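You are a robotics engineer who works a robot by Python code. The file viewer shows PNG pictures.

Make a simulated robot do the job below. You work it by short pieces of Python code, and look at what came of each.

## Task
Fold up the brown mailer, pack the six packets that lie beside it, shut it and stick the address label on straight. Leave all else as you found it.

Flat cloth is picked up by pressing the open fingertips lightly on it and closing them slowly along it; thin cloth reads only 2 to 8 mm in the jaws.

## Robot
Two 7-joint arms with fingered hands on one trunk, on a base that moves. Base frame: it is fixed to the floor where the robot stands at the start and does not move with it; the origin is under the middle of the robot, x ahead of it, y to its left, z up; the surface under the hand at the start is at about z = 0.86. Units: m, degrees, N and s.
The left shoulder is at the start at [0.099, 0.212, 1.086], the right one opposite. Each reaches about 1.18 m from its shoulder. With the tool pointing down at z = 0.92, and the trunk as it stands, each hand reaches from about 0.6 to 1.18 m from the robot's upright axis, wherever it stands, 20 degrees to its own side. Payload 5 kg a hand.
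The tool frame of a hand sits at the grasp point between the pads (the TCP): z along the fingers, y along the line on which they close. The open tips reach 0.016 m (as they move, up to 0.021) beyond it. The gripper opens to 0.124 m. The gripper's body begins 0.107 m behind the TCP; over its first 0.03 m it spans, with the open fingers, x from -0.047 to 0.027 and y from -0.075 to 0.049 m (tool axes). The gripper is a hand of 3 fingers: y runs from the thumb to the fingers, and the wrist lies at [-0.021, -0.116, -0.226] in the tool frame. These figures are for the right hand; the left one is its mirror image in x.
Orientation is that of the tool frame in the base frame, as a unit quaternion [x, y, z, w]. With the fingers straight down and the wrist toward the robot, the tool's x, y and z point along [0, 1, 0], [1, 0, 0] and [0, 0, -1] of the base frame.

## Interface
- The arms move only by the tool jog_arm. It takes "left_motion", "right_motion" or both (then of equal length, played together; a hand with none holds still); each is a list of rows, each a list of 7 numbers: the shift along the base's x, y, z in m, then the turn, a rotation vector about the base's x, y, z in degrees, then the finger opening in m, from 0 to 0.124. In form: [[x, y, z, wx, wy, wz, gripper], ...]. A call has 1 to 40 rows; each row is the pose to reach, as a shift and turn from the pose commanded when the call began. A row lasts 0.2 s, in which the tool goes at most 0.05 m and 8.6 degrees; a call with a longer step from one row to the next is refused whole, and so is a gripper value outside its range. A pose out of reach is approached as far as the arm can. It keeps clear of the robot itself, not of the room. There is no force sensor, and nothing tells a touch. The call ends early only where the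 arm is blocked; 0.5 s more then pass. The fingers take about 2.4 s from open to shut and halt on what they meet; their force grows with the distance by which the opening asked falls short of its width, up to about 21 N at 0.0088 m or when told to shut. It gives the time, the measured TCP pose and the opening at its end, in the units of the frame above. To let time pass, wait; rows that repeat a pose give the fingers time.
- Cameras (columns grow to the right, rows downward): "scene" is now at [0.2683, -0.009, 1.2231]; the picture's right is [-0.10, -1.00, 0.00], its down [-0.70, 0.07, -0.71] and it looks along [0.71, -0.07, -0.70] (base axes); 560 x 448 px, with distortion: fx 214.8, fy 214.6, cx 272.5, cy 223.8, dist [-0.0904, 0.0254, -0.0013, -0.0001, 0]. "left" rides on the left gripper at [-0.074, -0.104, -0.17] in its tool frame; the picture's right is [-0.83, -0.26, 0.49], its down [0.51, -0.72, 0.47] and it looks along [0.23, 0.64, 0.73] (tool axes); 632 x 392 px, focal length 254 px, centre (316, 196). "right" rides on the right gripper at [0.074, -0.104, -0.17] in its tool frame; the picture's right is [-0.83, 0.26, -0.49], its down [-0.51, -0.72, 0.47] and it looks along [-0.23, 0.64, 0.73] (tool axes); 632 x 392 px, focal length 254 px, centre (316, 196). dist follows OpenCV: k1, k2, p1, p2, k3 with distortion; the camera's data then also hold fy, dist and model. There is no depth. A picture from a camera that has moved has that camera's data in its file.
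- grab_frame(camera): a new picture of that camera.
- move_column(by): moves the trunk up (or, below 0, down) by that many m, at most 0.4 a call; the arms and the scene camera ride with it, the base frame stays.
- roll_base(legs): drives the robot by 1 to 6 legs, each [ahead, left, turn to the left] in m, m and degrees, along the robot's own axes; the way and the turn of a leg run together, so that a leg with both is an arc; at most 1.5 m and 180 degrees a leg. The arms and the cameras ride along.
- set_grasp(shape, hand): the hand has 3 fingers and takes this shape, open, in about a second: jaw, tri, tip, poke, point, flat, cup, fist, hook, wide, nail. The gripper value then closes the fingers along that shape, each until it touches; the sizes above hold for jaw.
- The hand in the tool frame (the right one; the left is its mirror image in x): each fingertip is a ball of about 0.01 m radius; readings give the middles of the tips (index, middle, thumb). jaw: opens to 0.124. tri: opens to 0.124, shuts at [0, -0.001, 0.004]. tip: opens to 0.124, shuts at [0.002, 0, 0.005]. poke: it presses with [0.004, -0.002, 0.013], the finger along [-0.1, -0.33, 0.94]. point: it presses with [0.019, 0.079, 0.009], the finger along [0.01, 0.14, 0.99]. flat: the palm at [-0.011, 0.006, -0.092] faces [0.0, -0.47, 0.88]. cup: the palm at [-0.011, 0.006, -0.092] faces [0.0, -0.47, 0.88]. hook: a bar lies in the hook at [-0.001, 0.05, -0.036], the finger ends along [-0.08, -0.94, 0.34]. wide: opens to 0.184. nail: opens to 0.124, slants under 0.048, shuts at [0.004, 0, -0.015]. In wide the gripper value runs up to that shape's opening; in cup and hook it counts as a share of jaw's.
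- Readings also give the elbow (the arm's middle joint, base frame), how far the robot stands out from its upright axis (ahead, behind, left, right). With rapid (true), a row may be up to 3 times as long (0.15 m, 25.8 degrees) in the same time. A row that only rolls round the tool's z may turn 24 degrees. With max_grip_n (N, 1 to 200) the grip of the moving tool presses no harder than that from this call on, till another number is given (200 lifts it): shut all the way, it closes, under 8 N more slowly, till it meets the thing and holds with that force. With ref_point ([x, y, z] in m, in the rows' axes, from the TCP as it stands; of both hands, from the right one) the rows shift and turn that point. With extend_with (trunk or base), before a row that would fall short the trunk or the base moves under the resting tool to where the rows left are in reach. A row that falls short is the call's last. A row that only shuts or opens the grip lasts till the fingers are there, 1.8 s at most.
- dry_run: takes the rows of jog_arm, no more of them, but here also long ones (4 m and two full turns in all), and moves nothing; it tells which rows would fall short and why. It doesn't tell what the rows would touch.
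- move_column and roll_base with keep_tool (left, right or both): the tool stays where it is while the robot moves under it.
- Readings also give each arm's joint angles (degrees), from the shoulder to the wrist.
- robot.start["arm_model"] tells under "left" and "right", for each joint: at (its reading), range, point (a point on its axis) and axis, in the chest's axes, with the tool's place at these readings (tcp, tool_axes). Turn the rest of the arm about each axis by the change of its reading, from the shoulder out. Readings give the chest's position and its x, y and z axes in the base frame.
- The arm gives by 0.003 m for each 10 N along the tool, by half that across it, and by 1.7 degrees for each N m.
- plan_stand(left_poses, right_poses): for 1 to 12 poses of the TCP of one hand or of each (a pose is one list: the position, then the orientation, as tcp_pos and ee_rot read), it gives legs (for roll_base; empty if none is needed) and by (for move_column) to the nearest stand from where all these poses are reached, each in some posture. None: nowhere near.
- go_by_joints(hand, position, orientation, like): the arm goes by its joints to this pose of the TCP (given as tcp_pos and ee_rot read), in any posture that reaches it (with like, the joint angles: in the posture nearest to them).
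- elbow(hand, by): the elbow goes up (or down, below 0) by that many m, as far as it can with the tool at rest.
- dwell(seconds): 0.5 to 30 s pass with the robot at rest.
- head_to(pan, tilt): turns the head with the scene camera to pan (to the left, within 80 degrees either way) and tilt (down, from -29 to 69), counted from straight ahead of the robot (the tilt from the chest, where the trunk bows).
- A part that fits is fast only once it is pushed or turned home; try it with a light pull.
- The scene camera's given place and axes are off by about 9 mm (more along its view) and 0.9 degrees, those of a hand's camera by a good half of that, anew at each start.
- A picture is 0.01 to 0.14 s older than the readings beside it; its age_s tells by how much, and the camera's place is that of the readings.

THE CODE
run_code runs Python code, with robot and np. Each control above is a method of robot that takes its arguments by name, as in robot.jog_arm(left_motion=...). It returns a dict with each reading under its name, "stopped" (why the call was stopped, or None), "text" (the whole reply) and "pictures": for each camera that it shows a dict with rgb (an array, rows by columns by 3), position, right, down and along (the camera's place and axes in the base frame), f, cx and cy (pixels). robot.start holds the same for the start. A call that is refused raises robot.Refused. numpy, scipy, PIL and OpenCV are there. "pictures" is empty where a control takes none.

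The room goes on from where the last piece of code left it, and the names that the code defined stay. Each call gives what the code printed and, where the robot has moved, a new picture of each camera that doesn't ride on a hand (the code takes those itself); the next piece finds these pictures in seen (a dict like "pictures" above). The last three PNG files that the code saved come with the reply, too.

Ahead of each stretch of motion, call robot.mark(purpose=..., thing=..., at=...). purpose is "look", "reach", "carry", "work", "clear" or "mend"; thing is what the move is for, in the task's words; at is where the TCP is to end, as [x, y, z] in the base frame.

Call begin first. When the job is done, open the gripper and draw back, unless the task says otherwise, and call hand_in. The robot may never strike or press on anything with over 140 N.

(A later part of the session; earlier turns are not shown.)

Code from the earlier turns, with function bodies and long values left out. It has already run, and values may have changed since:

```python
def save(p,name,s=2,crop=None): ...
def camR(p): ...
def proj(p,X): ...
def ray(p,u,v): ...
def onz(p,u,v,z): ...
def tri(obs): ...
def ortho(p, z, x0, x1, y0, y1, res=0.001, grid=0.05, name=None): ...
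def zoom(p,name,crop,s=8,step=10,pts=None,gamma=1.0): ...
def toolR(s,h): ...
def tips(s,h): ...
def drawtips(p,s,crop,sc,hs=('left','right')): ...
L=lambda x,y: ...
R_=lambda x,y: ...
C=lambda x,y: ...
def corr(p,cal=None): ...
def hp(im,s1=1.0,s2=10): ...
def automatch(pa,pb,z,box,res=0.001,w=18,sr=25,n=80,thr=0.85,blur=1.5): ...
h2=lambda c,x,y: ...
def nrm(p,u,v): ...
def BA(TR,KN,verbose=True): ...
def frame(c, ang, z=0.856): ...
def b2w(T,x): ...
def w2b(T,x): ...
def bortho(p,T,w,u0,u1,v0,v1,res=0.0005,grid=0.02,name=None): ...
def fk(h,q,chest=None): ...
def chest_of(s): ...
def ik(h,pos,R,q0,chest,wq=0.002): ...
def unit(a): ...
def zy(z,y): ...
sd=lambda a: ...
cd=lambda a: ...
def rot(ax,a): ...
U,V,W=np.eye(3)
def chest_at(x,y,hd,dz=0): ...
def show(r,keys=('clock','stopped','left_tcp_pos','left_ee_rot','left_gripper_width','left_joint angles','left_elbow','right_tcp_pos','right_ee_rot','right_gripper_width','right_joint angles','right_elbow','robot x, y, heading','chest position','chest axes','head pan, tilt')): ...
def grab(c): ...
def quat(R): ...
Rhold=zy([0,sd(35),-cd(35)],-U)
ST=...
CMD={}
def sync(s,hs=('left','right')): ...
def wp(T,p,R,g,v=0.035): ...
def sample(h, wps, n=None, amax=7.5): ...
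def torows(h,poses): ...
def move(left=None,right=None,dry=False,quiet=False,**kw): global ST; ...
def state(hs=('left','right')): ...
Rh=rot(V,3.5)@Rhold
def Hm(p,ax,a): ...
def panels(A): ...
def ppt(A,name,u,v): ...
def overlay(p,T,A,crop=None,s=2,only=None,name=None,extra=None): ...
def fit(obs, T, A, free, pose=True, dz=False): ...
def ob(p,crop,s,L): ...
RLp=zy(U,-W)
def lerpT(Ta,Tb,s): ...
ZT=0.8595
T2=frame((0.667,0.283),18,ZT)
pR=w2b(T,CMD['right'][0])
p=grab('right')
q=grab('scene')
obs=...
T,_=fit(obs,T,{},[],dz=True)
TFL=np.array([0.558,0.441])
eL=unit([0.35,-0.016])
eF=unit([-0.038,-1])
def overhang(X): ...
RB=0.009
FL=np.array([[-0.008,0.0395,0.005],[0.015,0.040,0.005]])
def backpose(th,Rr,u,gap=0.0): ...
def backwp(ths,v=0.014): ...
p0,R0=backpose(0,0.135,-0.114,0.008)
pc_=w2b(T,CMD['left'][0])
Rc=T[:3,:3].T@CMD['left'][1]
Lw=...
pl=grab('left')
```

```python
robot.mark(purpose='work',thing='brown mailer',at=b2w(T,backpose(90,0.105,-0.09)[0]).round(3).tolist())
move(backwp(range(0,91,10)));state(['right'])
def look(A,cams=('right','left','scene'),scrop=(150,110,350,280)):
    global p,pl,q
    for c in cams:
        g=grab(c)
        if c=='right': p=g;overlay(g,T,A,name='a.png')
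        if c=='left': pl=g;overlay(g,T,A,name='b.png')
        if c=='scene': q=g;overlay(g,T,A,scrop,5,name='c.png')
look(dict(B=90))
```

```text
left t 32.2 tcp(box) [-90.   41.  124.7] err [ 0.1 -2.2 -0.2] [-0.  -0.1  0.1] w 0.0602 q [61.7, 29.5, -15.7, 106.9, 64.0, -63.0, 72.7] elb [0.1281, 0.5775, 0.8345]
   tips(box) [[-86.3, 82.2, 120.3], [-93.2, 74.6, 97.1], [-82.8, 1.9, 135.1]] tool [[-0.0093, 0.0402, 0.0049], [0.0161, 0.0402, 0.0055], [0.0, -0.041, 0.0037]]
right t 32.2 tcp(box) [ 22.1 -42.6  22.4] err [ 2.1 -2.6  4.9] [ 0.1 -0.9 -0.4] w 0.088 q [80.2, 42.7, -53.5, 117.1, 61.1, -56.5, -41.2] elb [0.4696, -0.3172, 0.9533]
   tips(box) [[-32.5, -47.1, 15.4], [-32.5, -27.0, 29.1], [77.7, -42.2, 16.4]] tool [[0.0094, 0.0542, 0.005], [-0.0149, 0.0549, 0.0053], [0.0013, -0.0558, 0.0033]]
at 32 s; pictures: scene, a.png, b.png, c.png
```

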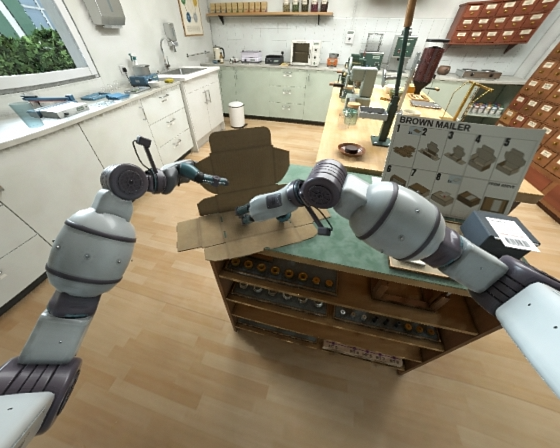

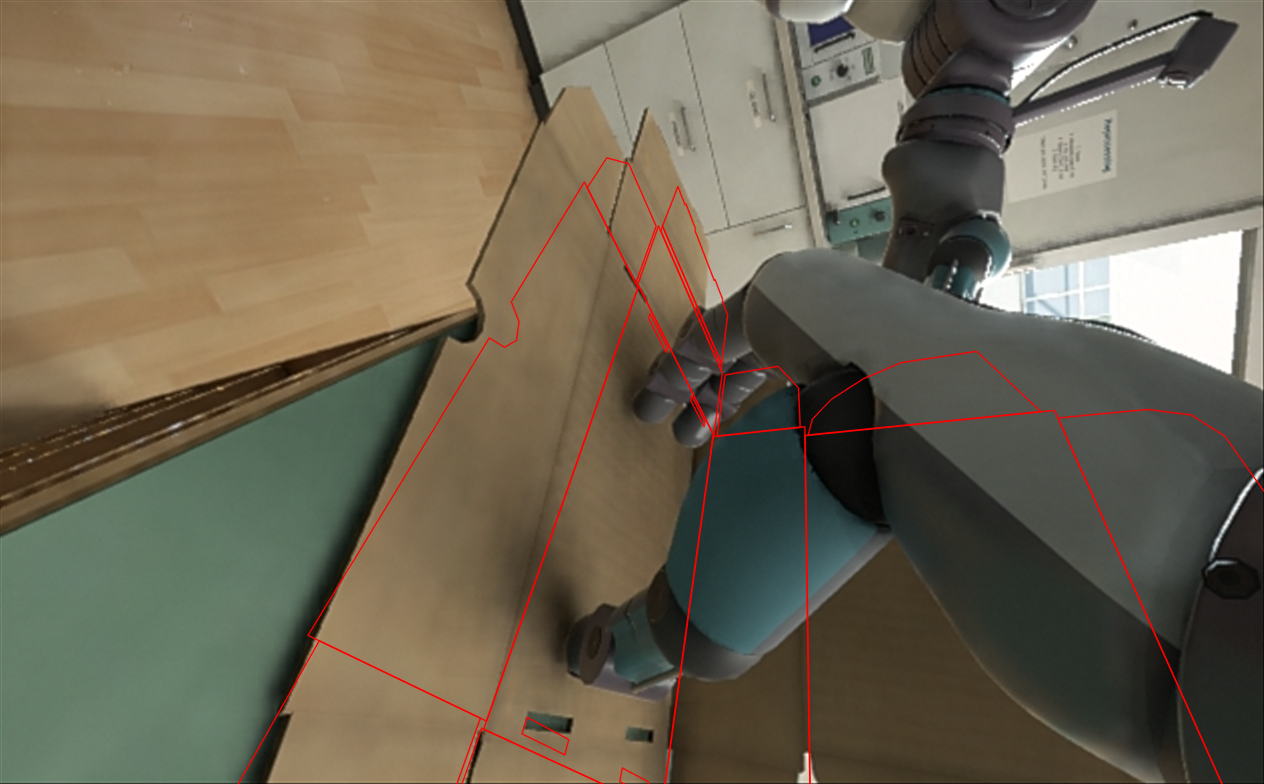

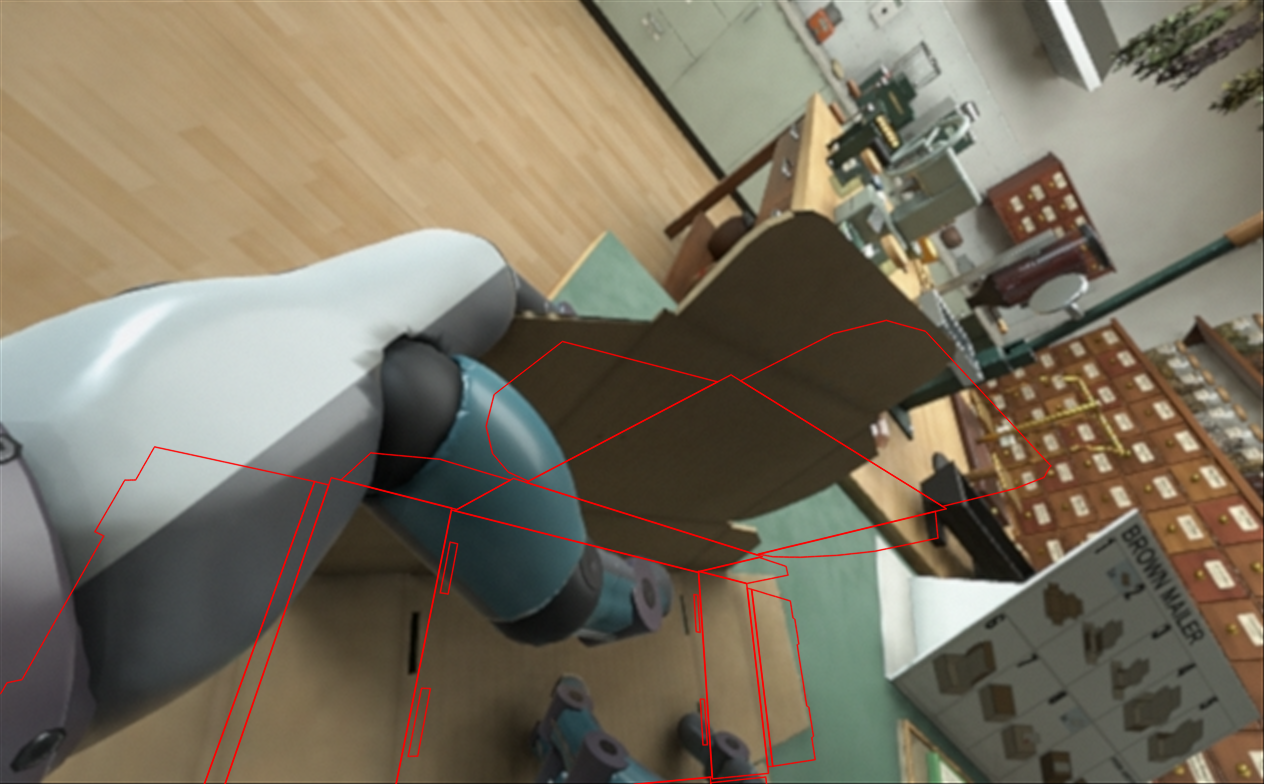

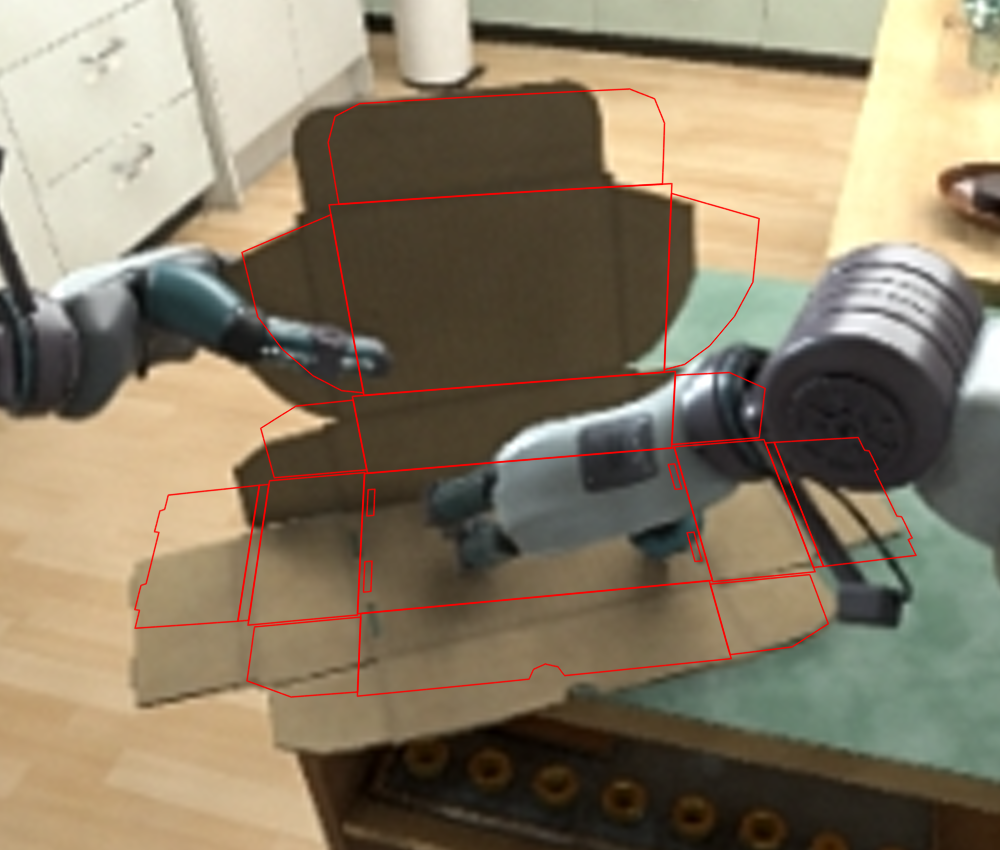

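```python
obs=ob(p,(0,0),2,[(446,337,'F',10,-131),(469,287,'F',-10,-131),(285,714,'F',106,-131),(548,724,'base',102.75,-35.5),(640,735,'base',102.75,35.5),(646,109,'iL',-241,-62),(584,88,'eFL',-169,-112)])+ob(pl,(0,0),2,[(414,642,'base',-102.75,35.5),(686,614,'base',102.75,35.5),(667,311,'lid',-98.5,262),(517,317,'dL',-153,237),(876,453,'dR',153,237),(756,532,'eBR',169,112)])+ob(q,(150,110),5,[(139,705,'iL',-241,-62),(303,213,'lid',-98.5,262),(612,174,'lid',98.5,262),(694,205,'dR',153,237),(234,470,'eBL',-169,112),(250,527,'eBL',-169,70)])
Tn,An=fit(obs,T,dict(B=70),['B','lid','dL'],dz=True)
overlay(p,Tn,An,name='a.png');overlay(pl,Tn,An,name='b.png');overlay(q,Tn,An,(150,110,350,280),5,name='c.png')
for n,pt in dict(wing0=(-.241,0),fw=(-.106,-.131),fw70=(-.07,-.131),baseFL=(-.108,-.067),baseBL=(-.108,.067)).items(): print(n,overhang(b2w(Tn,[*pt,0])))
for h in ('left','right'): print((w2b(Tn,tips(ST,h))*1000).round(1))
```

```text
pose [656.7 285.6  30.1 860.7] {'B': 62.2, 'lid': 17.0, 'dL': 4.3} res [-0.8, -0.8, -1.7, 0.1, -3.7, -0.3, 2.3, 2.0, 1.8, 2.3, 0.1, 0.2, 2.0, 1.9, -0.4, -2.9, -0.6, -1.7, -4.3, 0.8, -17.1, 0.2, 3.2, -1.1, 2.4, 0.2, -2.2, -0.8, -3.2, -1.0, -0.5, -2.1, -0.4, -2.5, -1.6, -1.9, -1.7, -0.8]
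wing0 (52, 24)
fw (-132, 63)
fw70 (-163, 44)
baseFL (-96, 10)
baseBL (-24, -103)
[[-60.8 111.8 119.2]
 [-68.9 105.6  95.9]
 [-71.1  32.1 133.9]]
[[-30.  -24.8  14.2]
 [-26.5  -5.   27.9]
 [ 79.4 -38.9  15.3]]
at 32 s; pictures: a.png, b.png, c.png
```

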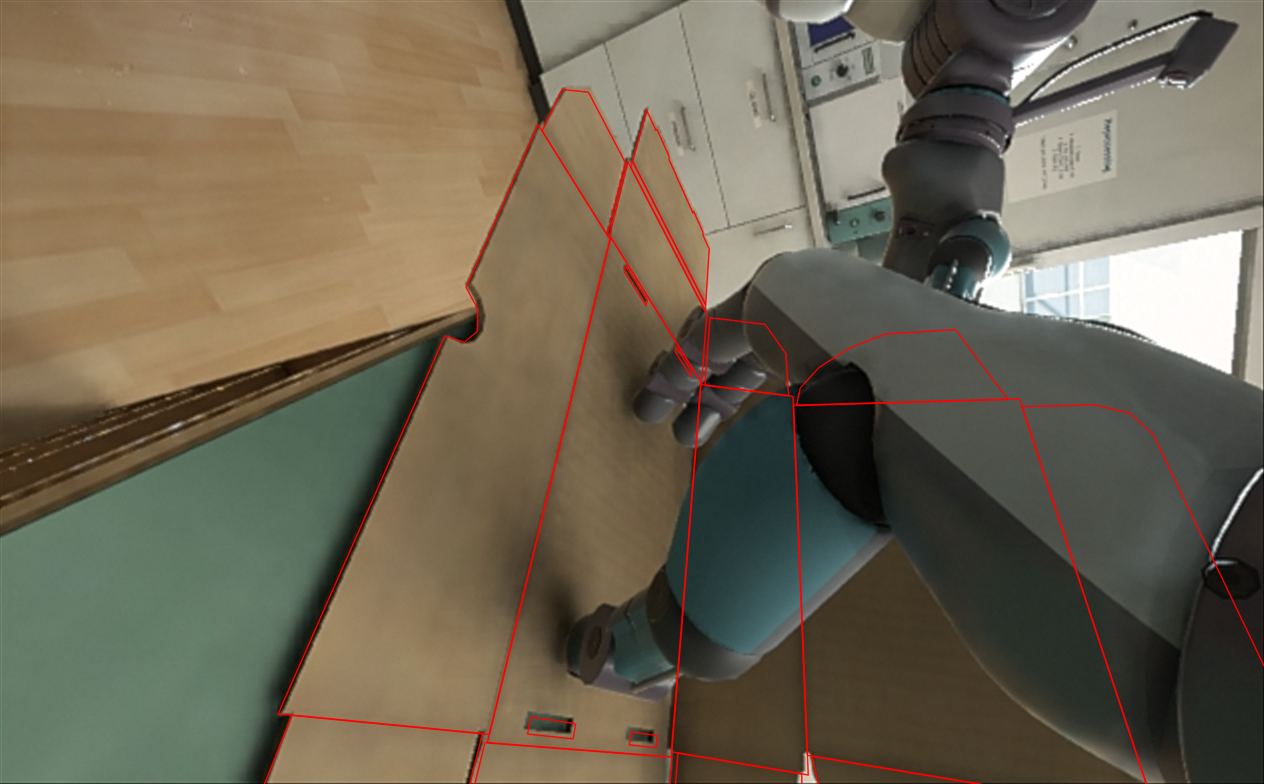

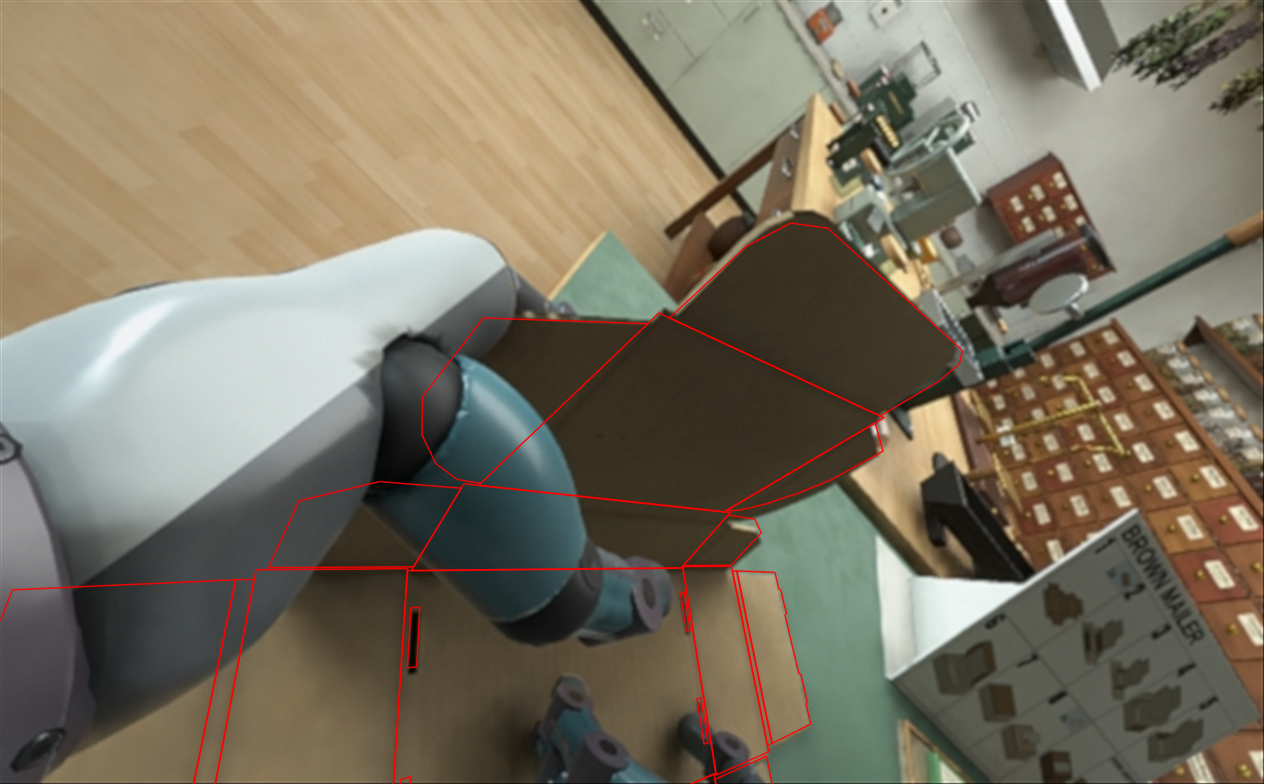

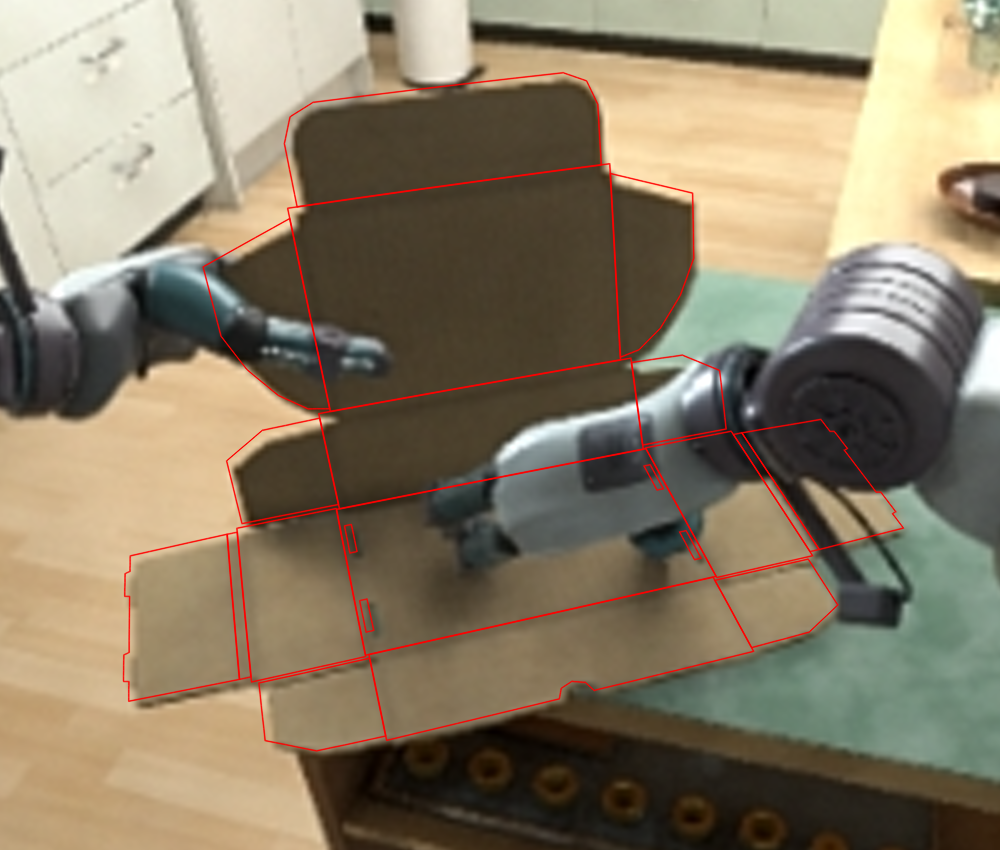

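```python
Told=T;Tn[2,3]=ZT
robot.mark(purpose='work',thing='brown mailer',at=b2w(Tn,(-0.095,0.0,0.06)).round(3).tolist())
move(right=[wp(Told,(0.0205,-0.041,0.015),rot(V,1.5)@Rhold,0.09,0.002)])
T=Tn
def backpose(th,Rr,u,gap=0.0):
    rho=np.interp(th,[60,90,130],[22,15,5]);tau=20
    R=zy(cd(tau)*U-sd(tau)*W,cd(rho)*V-sd(rho)*W)
    d=cd(th)*V+sd(th)*W;n=sd(th)*V-cd(th)*W
    f=FL@R.T;m=f.mean(0)
    p=np.array([u,0.067,0.004])+Rr*d-m
    p+=n*(RB+0.001+gap-((f-m)@n).min())
    return p,R
Lw=[wp(T,*backpose(t,r_,u_),0.06,0.01) for t,r_,u_ in [(76,0.085,-0.08),(82,0.065,-0.09),(90,0.055,-0.092),(100,0.053,-0.092)]]
move(Lw);state(['right']);look(dict(B=100))
```

```text
right t 33.2 tcp(box) [ 20.1 -42.   19.9] err [-0.4 -1.   4.9] [-0.1  0.2 -0.2] w 0.0926 q [80.6, 42.5, -53.9, 117.1, 60.8, -57.3, -41.3] elb [0.4687, -0.3152, 0.9538]
   tips(box) [[-35.1, -44.7, 14.0], [-34.6, -26.5, 25.7], [76.8, -40.5, 13.9]] tool [[0.0067, 0.055, 0.0045], [-0.0149, 0.0549, 0.0053], [0.001, -0.0569, 0.0045]]
left t 35.4 tcp(box) [-94.2  32.5  71.6] err [-1.5 -0.8  0.4] [0.4 0.1 0.3] w 0.0603 q [49.7, 31.6, -14.5, 117.1, 49.5, -55.1, 78.9] elb [0.0482, 0.5662, 0.8021]
   tips(box) [[-89.2, 72.0, 69.5], [-97.9, 70.0, 47.5], [-87.7, -7.7, 77.9]] tool [[-0.0077, 0.0387, 0.0058], [0.0159, 0.0415, 0.0051], [0.0, -0.041, 0.0037]]
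right t 35.4 tcp(box) [ 22.5 -28.7  20.1] err [-0.8 -0.8  5.1] [ 0.1  1.  -0.1] w 0.091 q [80.4, 42.6, -53.6, 117.0, 61.6, -56.7, -41.7] elb [0.4686, -0.3155, 0.9512]
   tips(box) [[-32.6, -23.5, 13.6], [-28.7, -4.2, 26.7], [78.3, -36.8, 14.4]] tool [[0.0087, 0.0549, 0.0048], [-0.0149, 0.0549, 0.0053], [0.0004, -0.0565, 0.0036]]
at 35 s; pictures: scene, a.png, b.png, c.png
```

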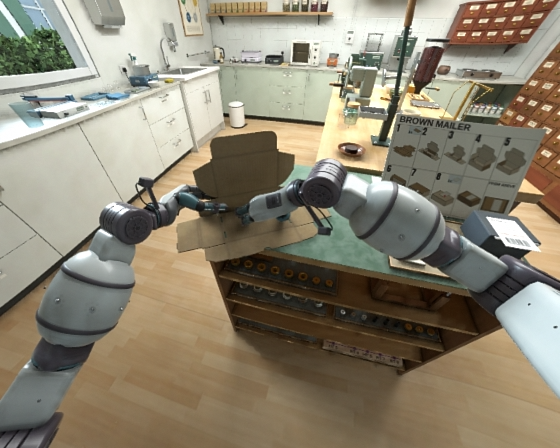

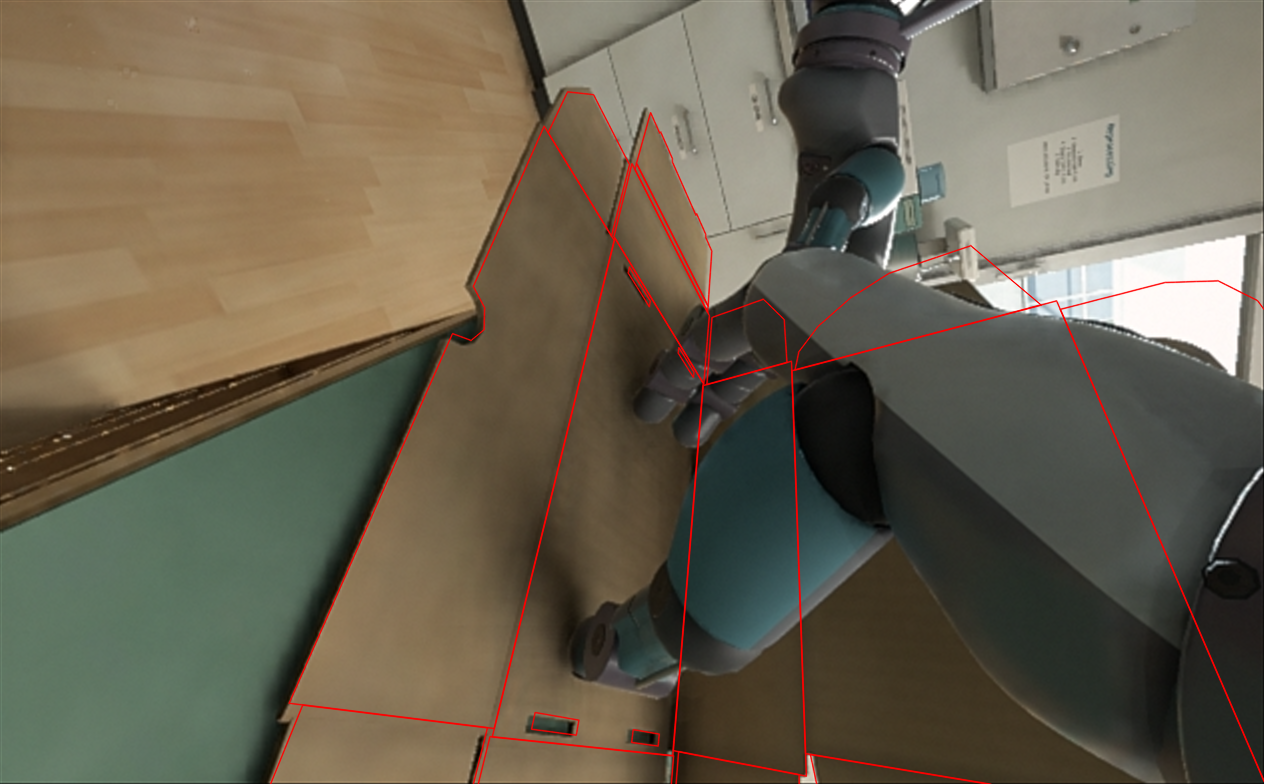

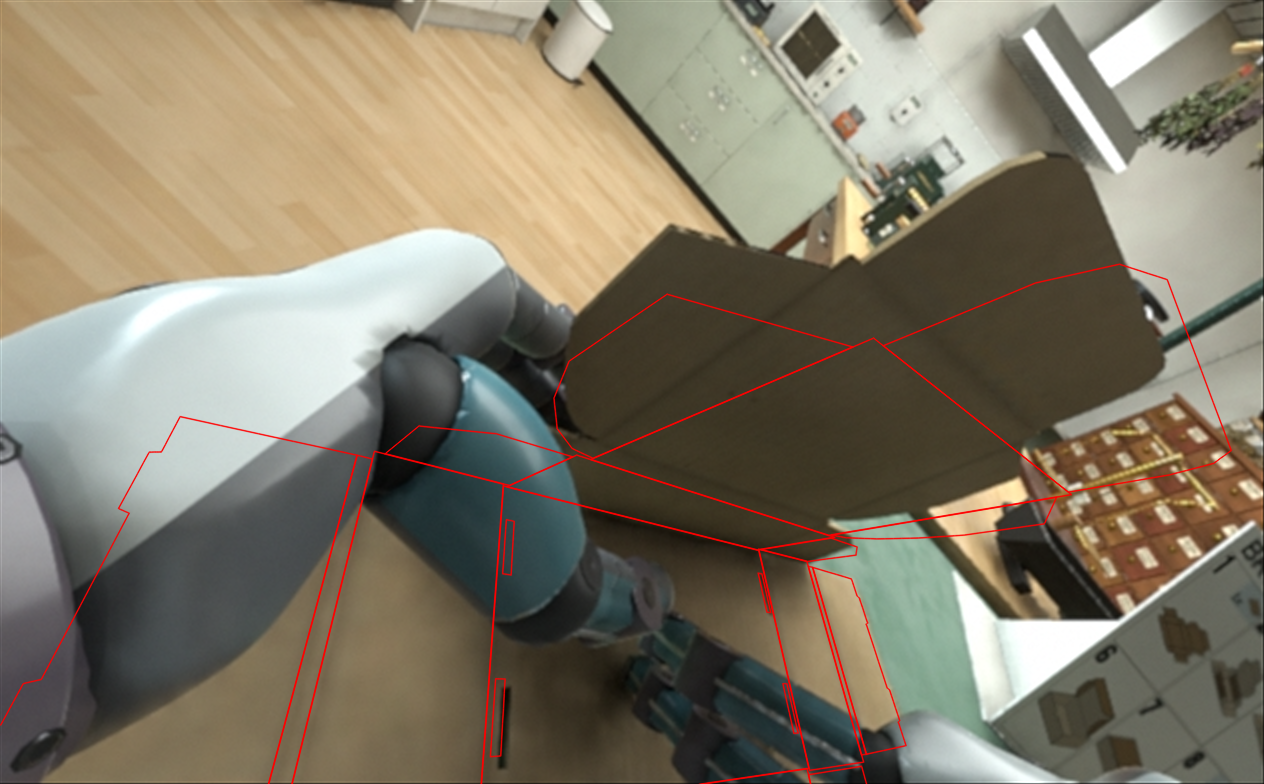

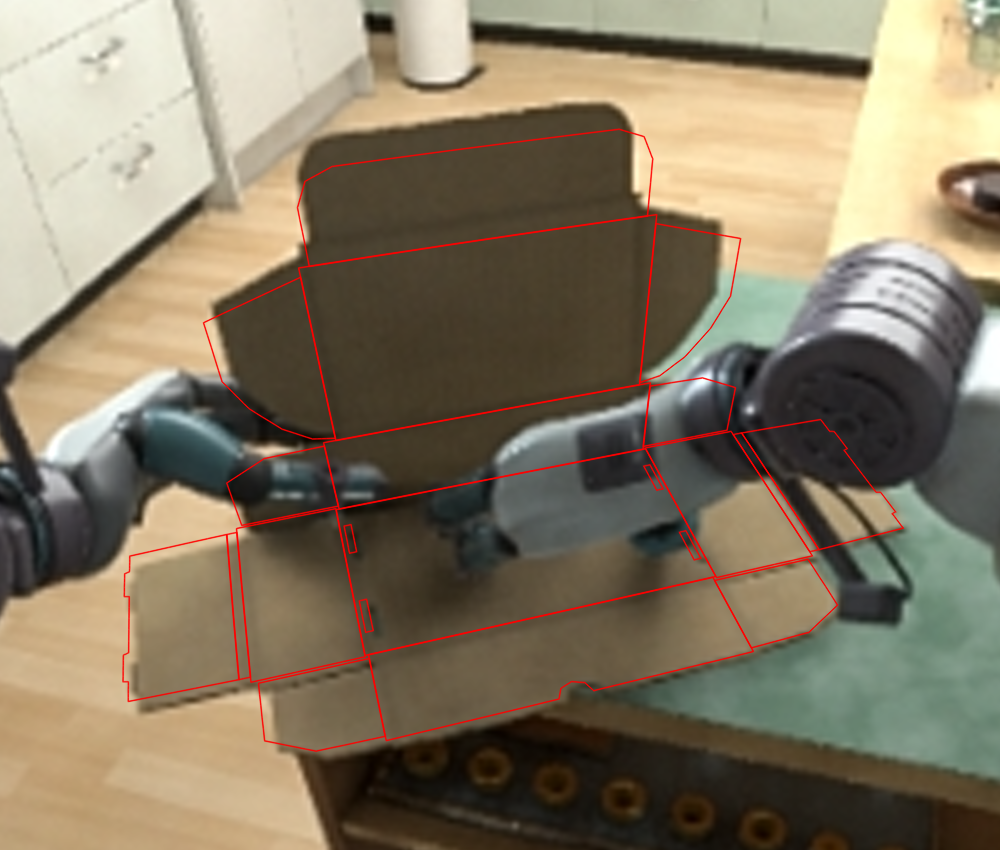

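```python
obs=ob(p,(0,0),2,[(446,337,'F',10,-131),(469,287,'F',-10,-131),(279,720,'F',106,-131),(549,726,'base',102.75,-35.5),(641,737,'base',102.75,35.5),(645,109,'iL',-241,-62)])+ob(pl,(0,0),2,[(504,727,'base',-102.75,-35.5),(850,257,'lid',-98.5,262),(671,225,'dL',-153,237),(850,538,'eBR',169,112)])+ob(q,(150,110),5,[(139,708,'iL',-241,-62),(298,247,'lid',-98.5,262),(642,195,'lid',98.5,262),(721,222,'dR',153,237),(211,306,'dL',-153,237)])
T,A=fit(obs,T,dict(B=95),['B','lid']);T[2,3]=ZT
Lw=[wp(T,*backpose(t,0.053,-0.092),0.06,0.008) for t in (110,120,134)]
move(Lw);state(['right']);look(dict(B=126))
```

```text
pose [655.8 283.5  30.7 859.5] {'B': 85.1, 'lid': 7.9} res [-0.6, -0.1, -1.5, 0.5, -0.4, -0.4, 2.5, 2.0, 1.9, 1.6, 0.9, -0.9, -1.5, -1.5, -1.4, 2.7, -4.3, 0.1, 0.7, 0.8, -1.5, -0.3, -0.9, -1.9, -0.6, -1.7, 0.3, -1.8, -1.8, -2.2]
left t 36.9 tcp(box) [-94.3   3.   63.6] err [ 0.1 -0.7  0.9] [0.2 0.1 0.1] w 0.0601 q [44.5, 32.7, -14.1, 120.8, 48.6, -48.9, 73.9] elb [0.0092, 0.5617, 0.7939]
   tips(box) [[-88.4, 43.3, 66.3], [-95.9, 40.8, 45.5], [-89.6, -37.8, 65.3]] tool [[-0.0077, 0.0398, 0.0047], [0.0145, 0.039, 0.0048], [0.0, -0.041, 0.0037]]
right t 36.9 tcp(box) [ 20.7 -27.6  20.2] err [-0.9 -1.3  5.2] [0. 1. 0.] w 0.0919 q [80.5, 42.6, -53.6, 117.0, 61.7, -56.8, -41.8] elb [0.4686, -0.3155, 0.9512]
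   tips(box) [[-34.0, -21.1, 14.0], [-30.3, -2.6, 26.8], [76.4, -36.2, 14.6]] tool [[0.0078, 0.0546, 0.005], [-0.0149, 0.0549, 0.0053], [0.0004, -0.0565, 0.0036]]
at 37 s; pictures: scene, a.png, b.png, c.png
```

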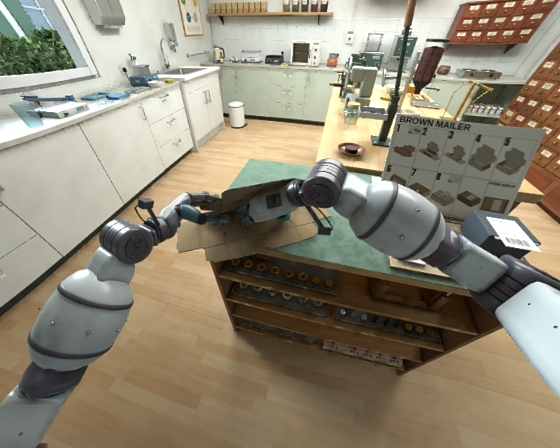

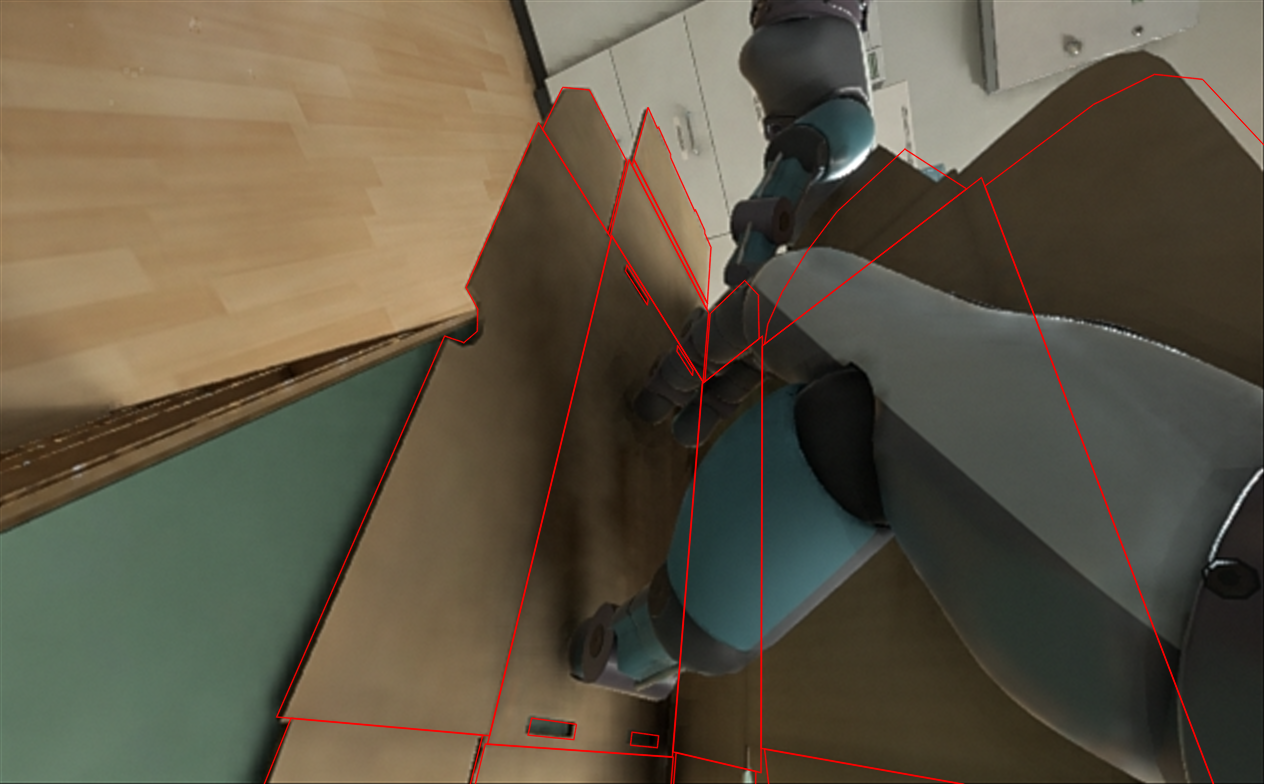

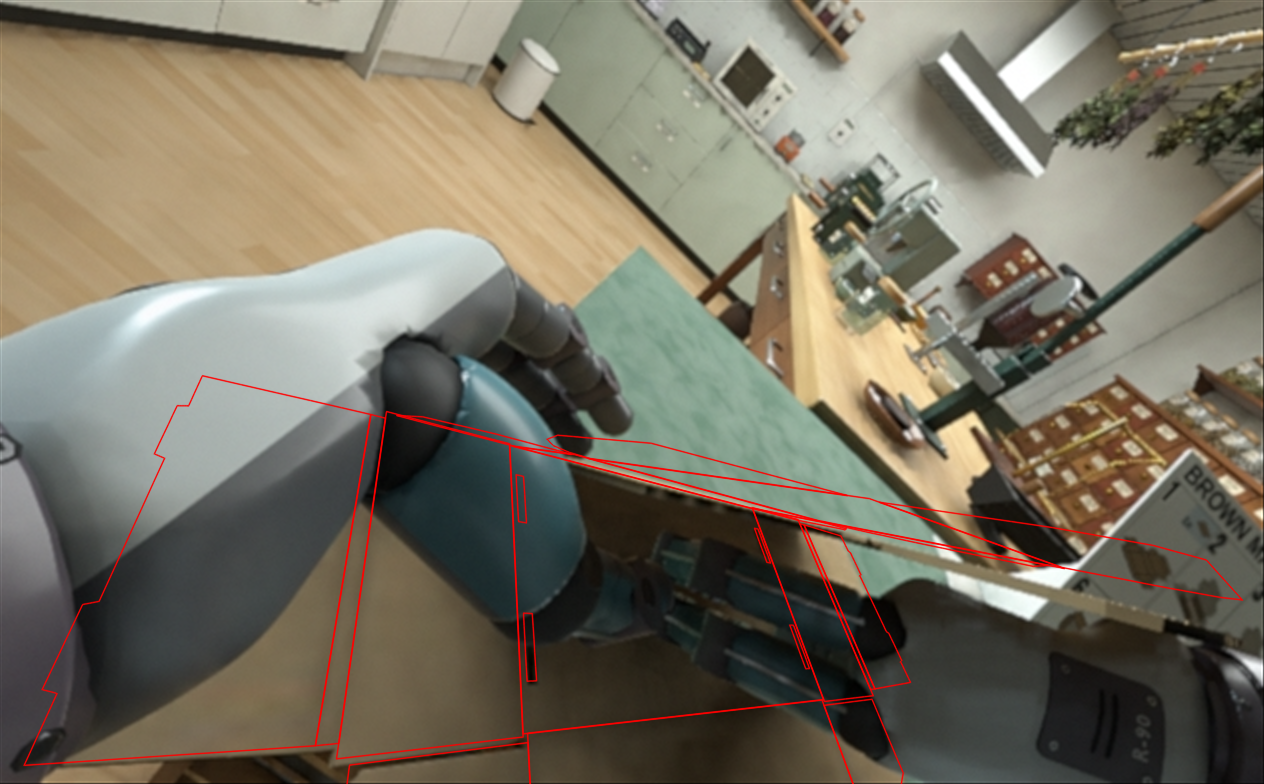

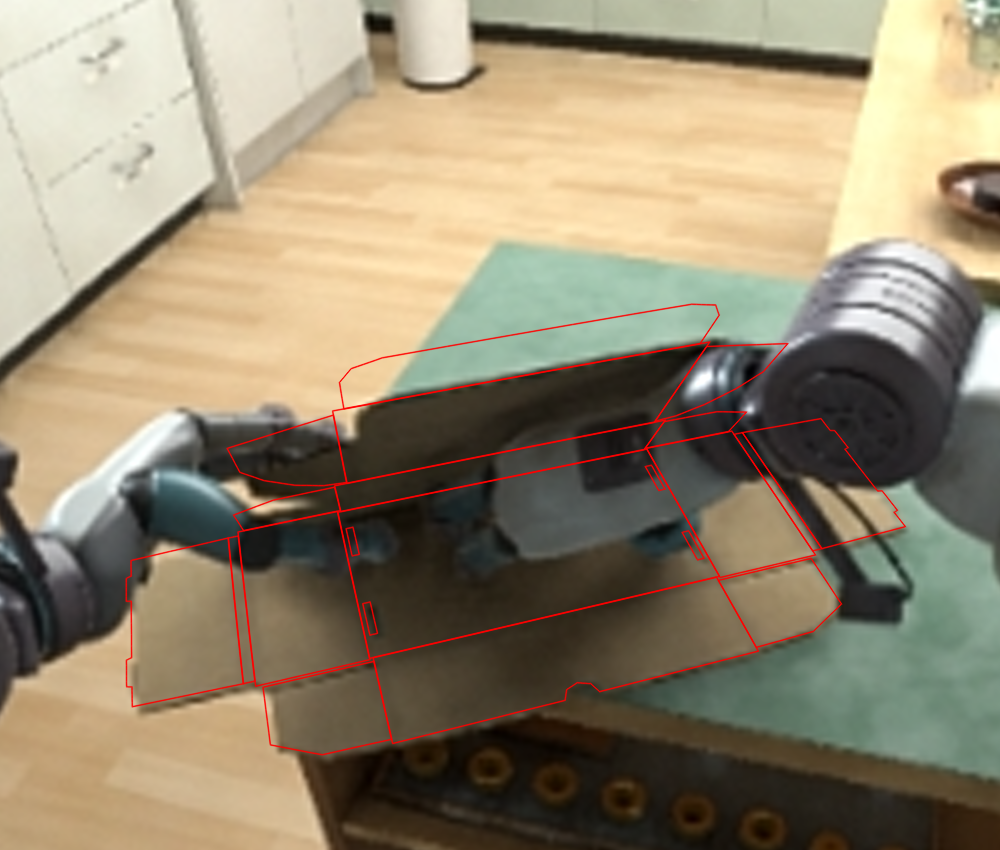

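```python
pa,Ra=backpose(90,0.055,-0.092,0.018)
robot.mark(purpose='clear',thing='brown mailer',at=b2w(T,pa).round(3).tolist())
move([wp(T,*backpose(112,0.054,-0.092,0.003),0.06,0.012),wp(T,pa,Ra,0.06,0.012)]);look(dict(B=90))
```

```text
left t 39.3 tcp(box) [-92.3  58.9  72.8] err [-0.1 -1.  -0.2] [-0.1  0.2  0.2] w 0.0599 q [52.5, 30.4, -14.9, 114.0, 49.5, -57.4, 80.3] elb [0.0689, 0.5639, 0.8026]
   tips(box) [[-88.8, 99.8, 70.0], [-96.0, 93.1, 48.9], [-85.2, 19.1, 81.0]] tool [[-0.0087, 0.04, 0.0043], [0.0145, 0.039, 0.0048], [0.0, -0.041, 0.0037]]
at 39 s; pictures: scene, a.png, b.png, c.png
```

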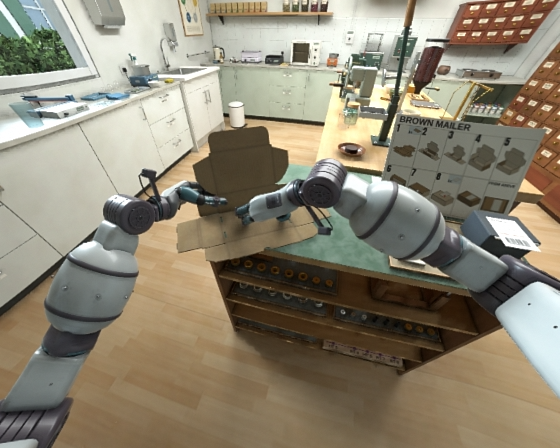

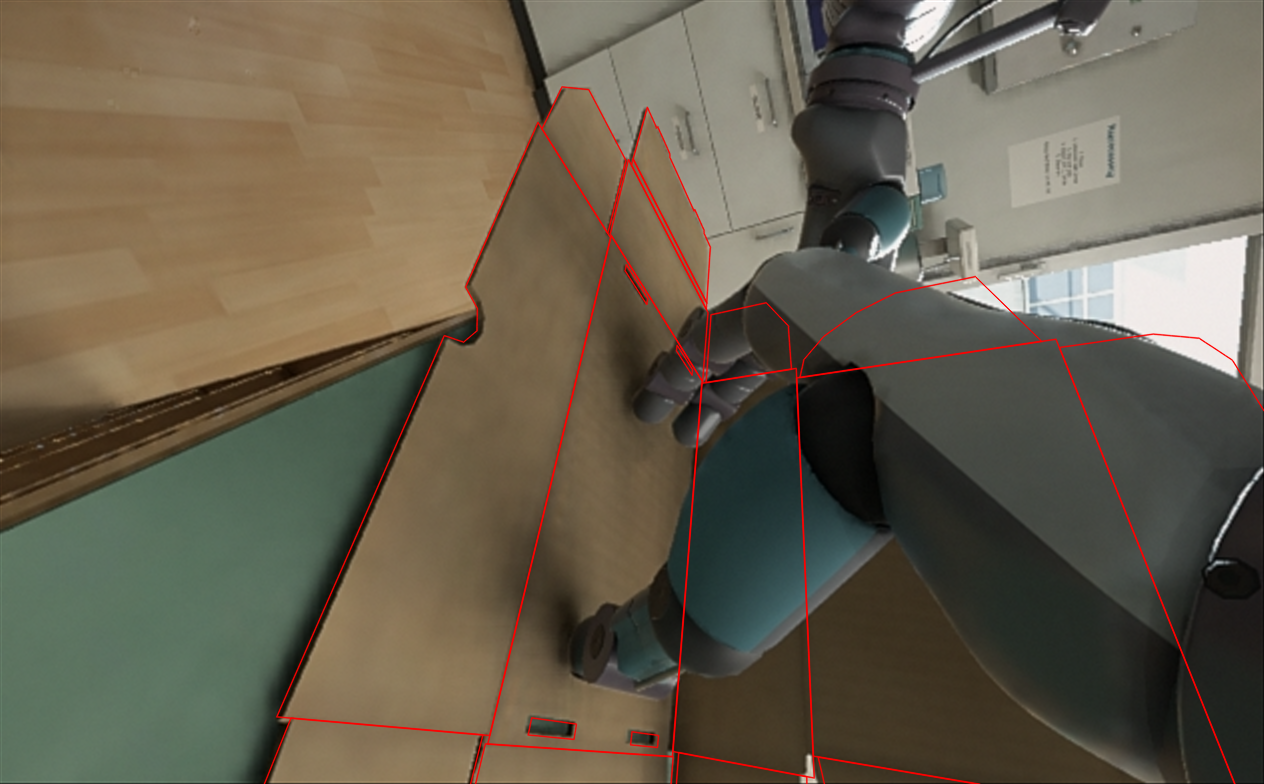

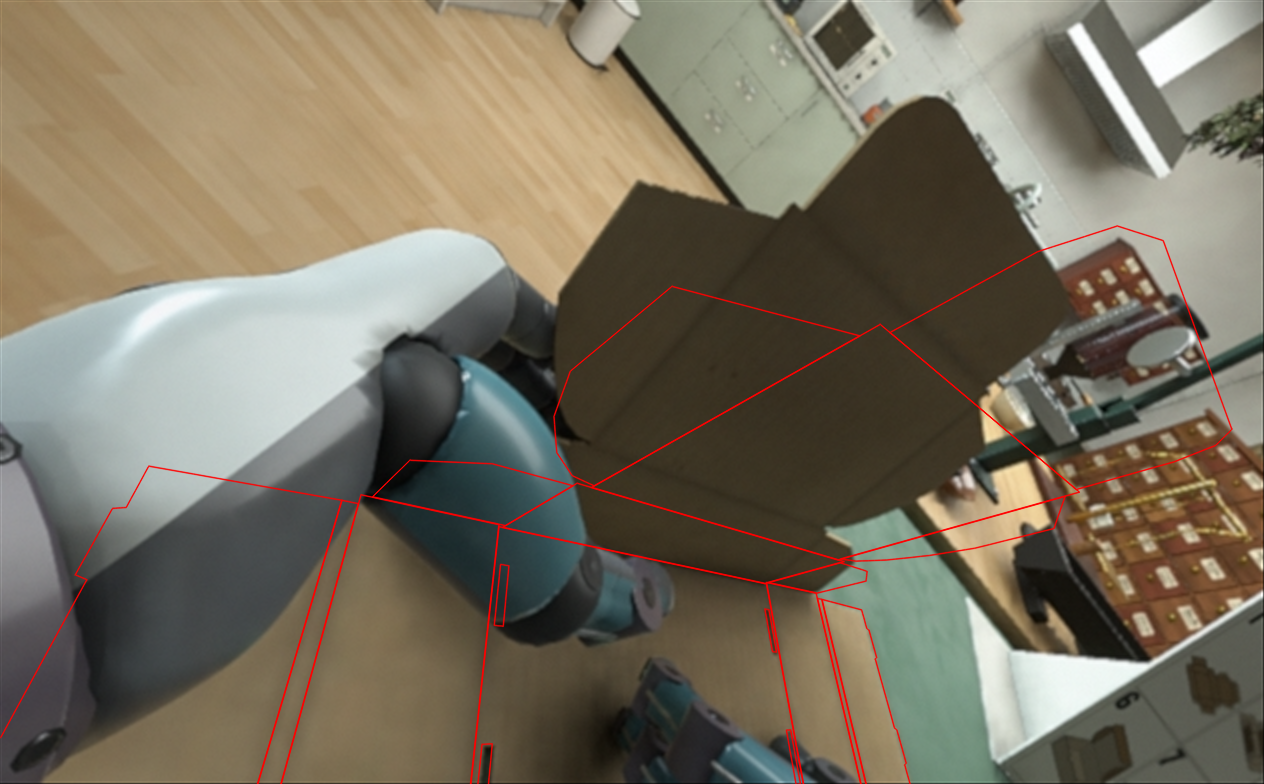

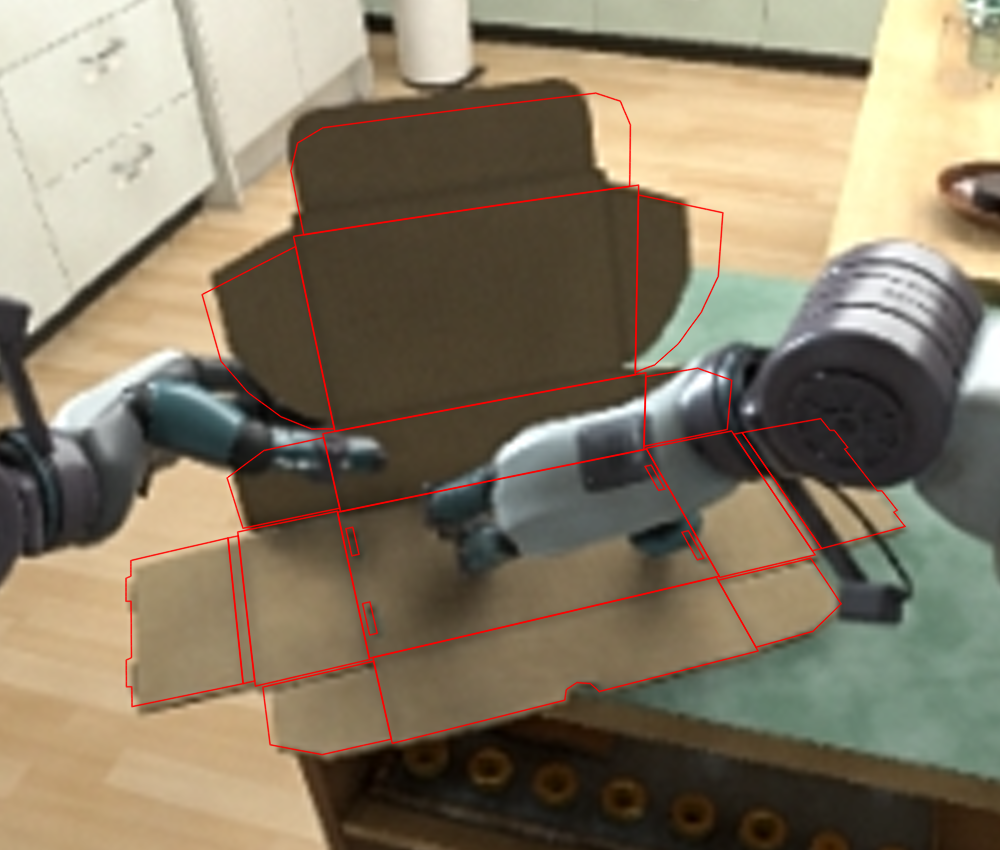

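```python
obs=ob(pl,(0,0),2,[(796,204,'lid',-98.5,262),(638,181,'dL',-153,237),(853,545,'eBR',169,112),(590,444,'lid',-98.5,131)])+ob(q,(150,110),5,[(293,215,'lid',-98.5,262),(604,169,'lid',98.5,262),(688,202,'dR',153,237),(211,275,'dL',-153,237)])
_,A=fit(obs,T,dict(B=70),['B','lid'],pose=False)
def backpose(th,Rr,u,gap=0.0):
    rho=np.interp(th,[20,60,90,130],[50,28,15,5]);tau=20
    R=zy(cd(tau)*U-sd(tau)*W,cd(rho)*V-sd(rho)*W)
    d=cd(th)*V+sd(th)*W;n=sd(th)*V-cd(th)*W
    f=FL@R.T;m=f.mean(0)
    p=np.array([u,0.067,0.004])+Rr*d-m
    p+=n*(RB+0.001+gap-((f-m)@n).min())
    return p,R
move([wp(T,*backpose(50,0.072,-0.092),0.06,0.012)]);look(dict(B=50))
```

```text
pose [655.8 283.5  30.7 859.5] {'B': 68.6, 'lid': 4.2} res [0.1, 1.7, -0.9, -0.7, 1.2, 7.2, -2.3, -0.5, -1.4, -1.9, 0.2, -1.8, 0.2, -2.5, -1.8, -2.3]
left t 40.4 tcp(box) [-90.6  90.6  76.8] err [-2.1  0.4  0.8] [ 0.1  0.1 -0.1] w 0.06 q [59.4, 28.2, -15.9, 109.3, 49.6, -70.8, 94.3] elb [0.1177, 0.5672, 0.8202]
   tips(box) [[-90.7, 128.2, 62.6], [-97.4, 116.1, 44.3], [-79.8, 55.7, 95.8]] tool [[-0.0084, 0.039, 0.0048], [0.0145, 0.039, 0.0048], [0.0, -0.041, 0.0037]]
at 40 s; pictures: scene, a.png, b.png, c.png
```

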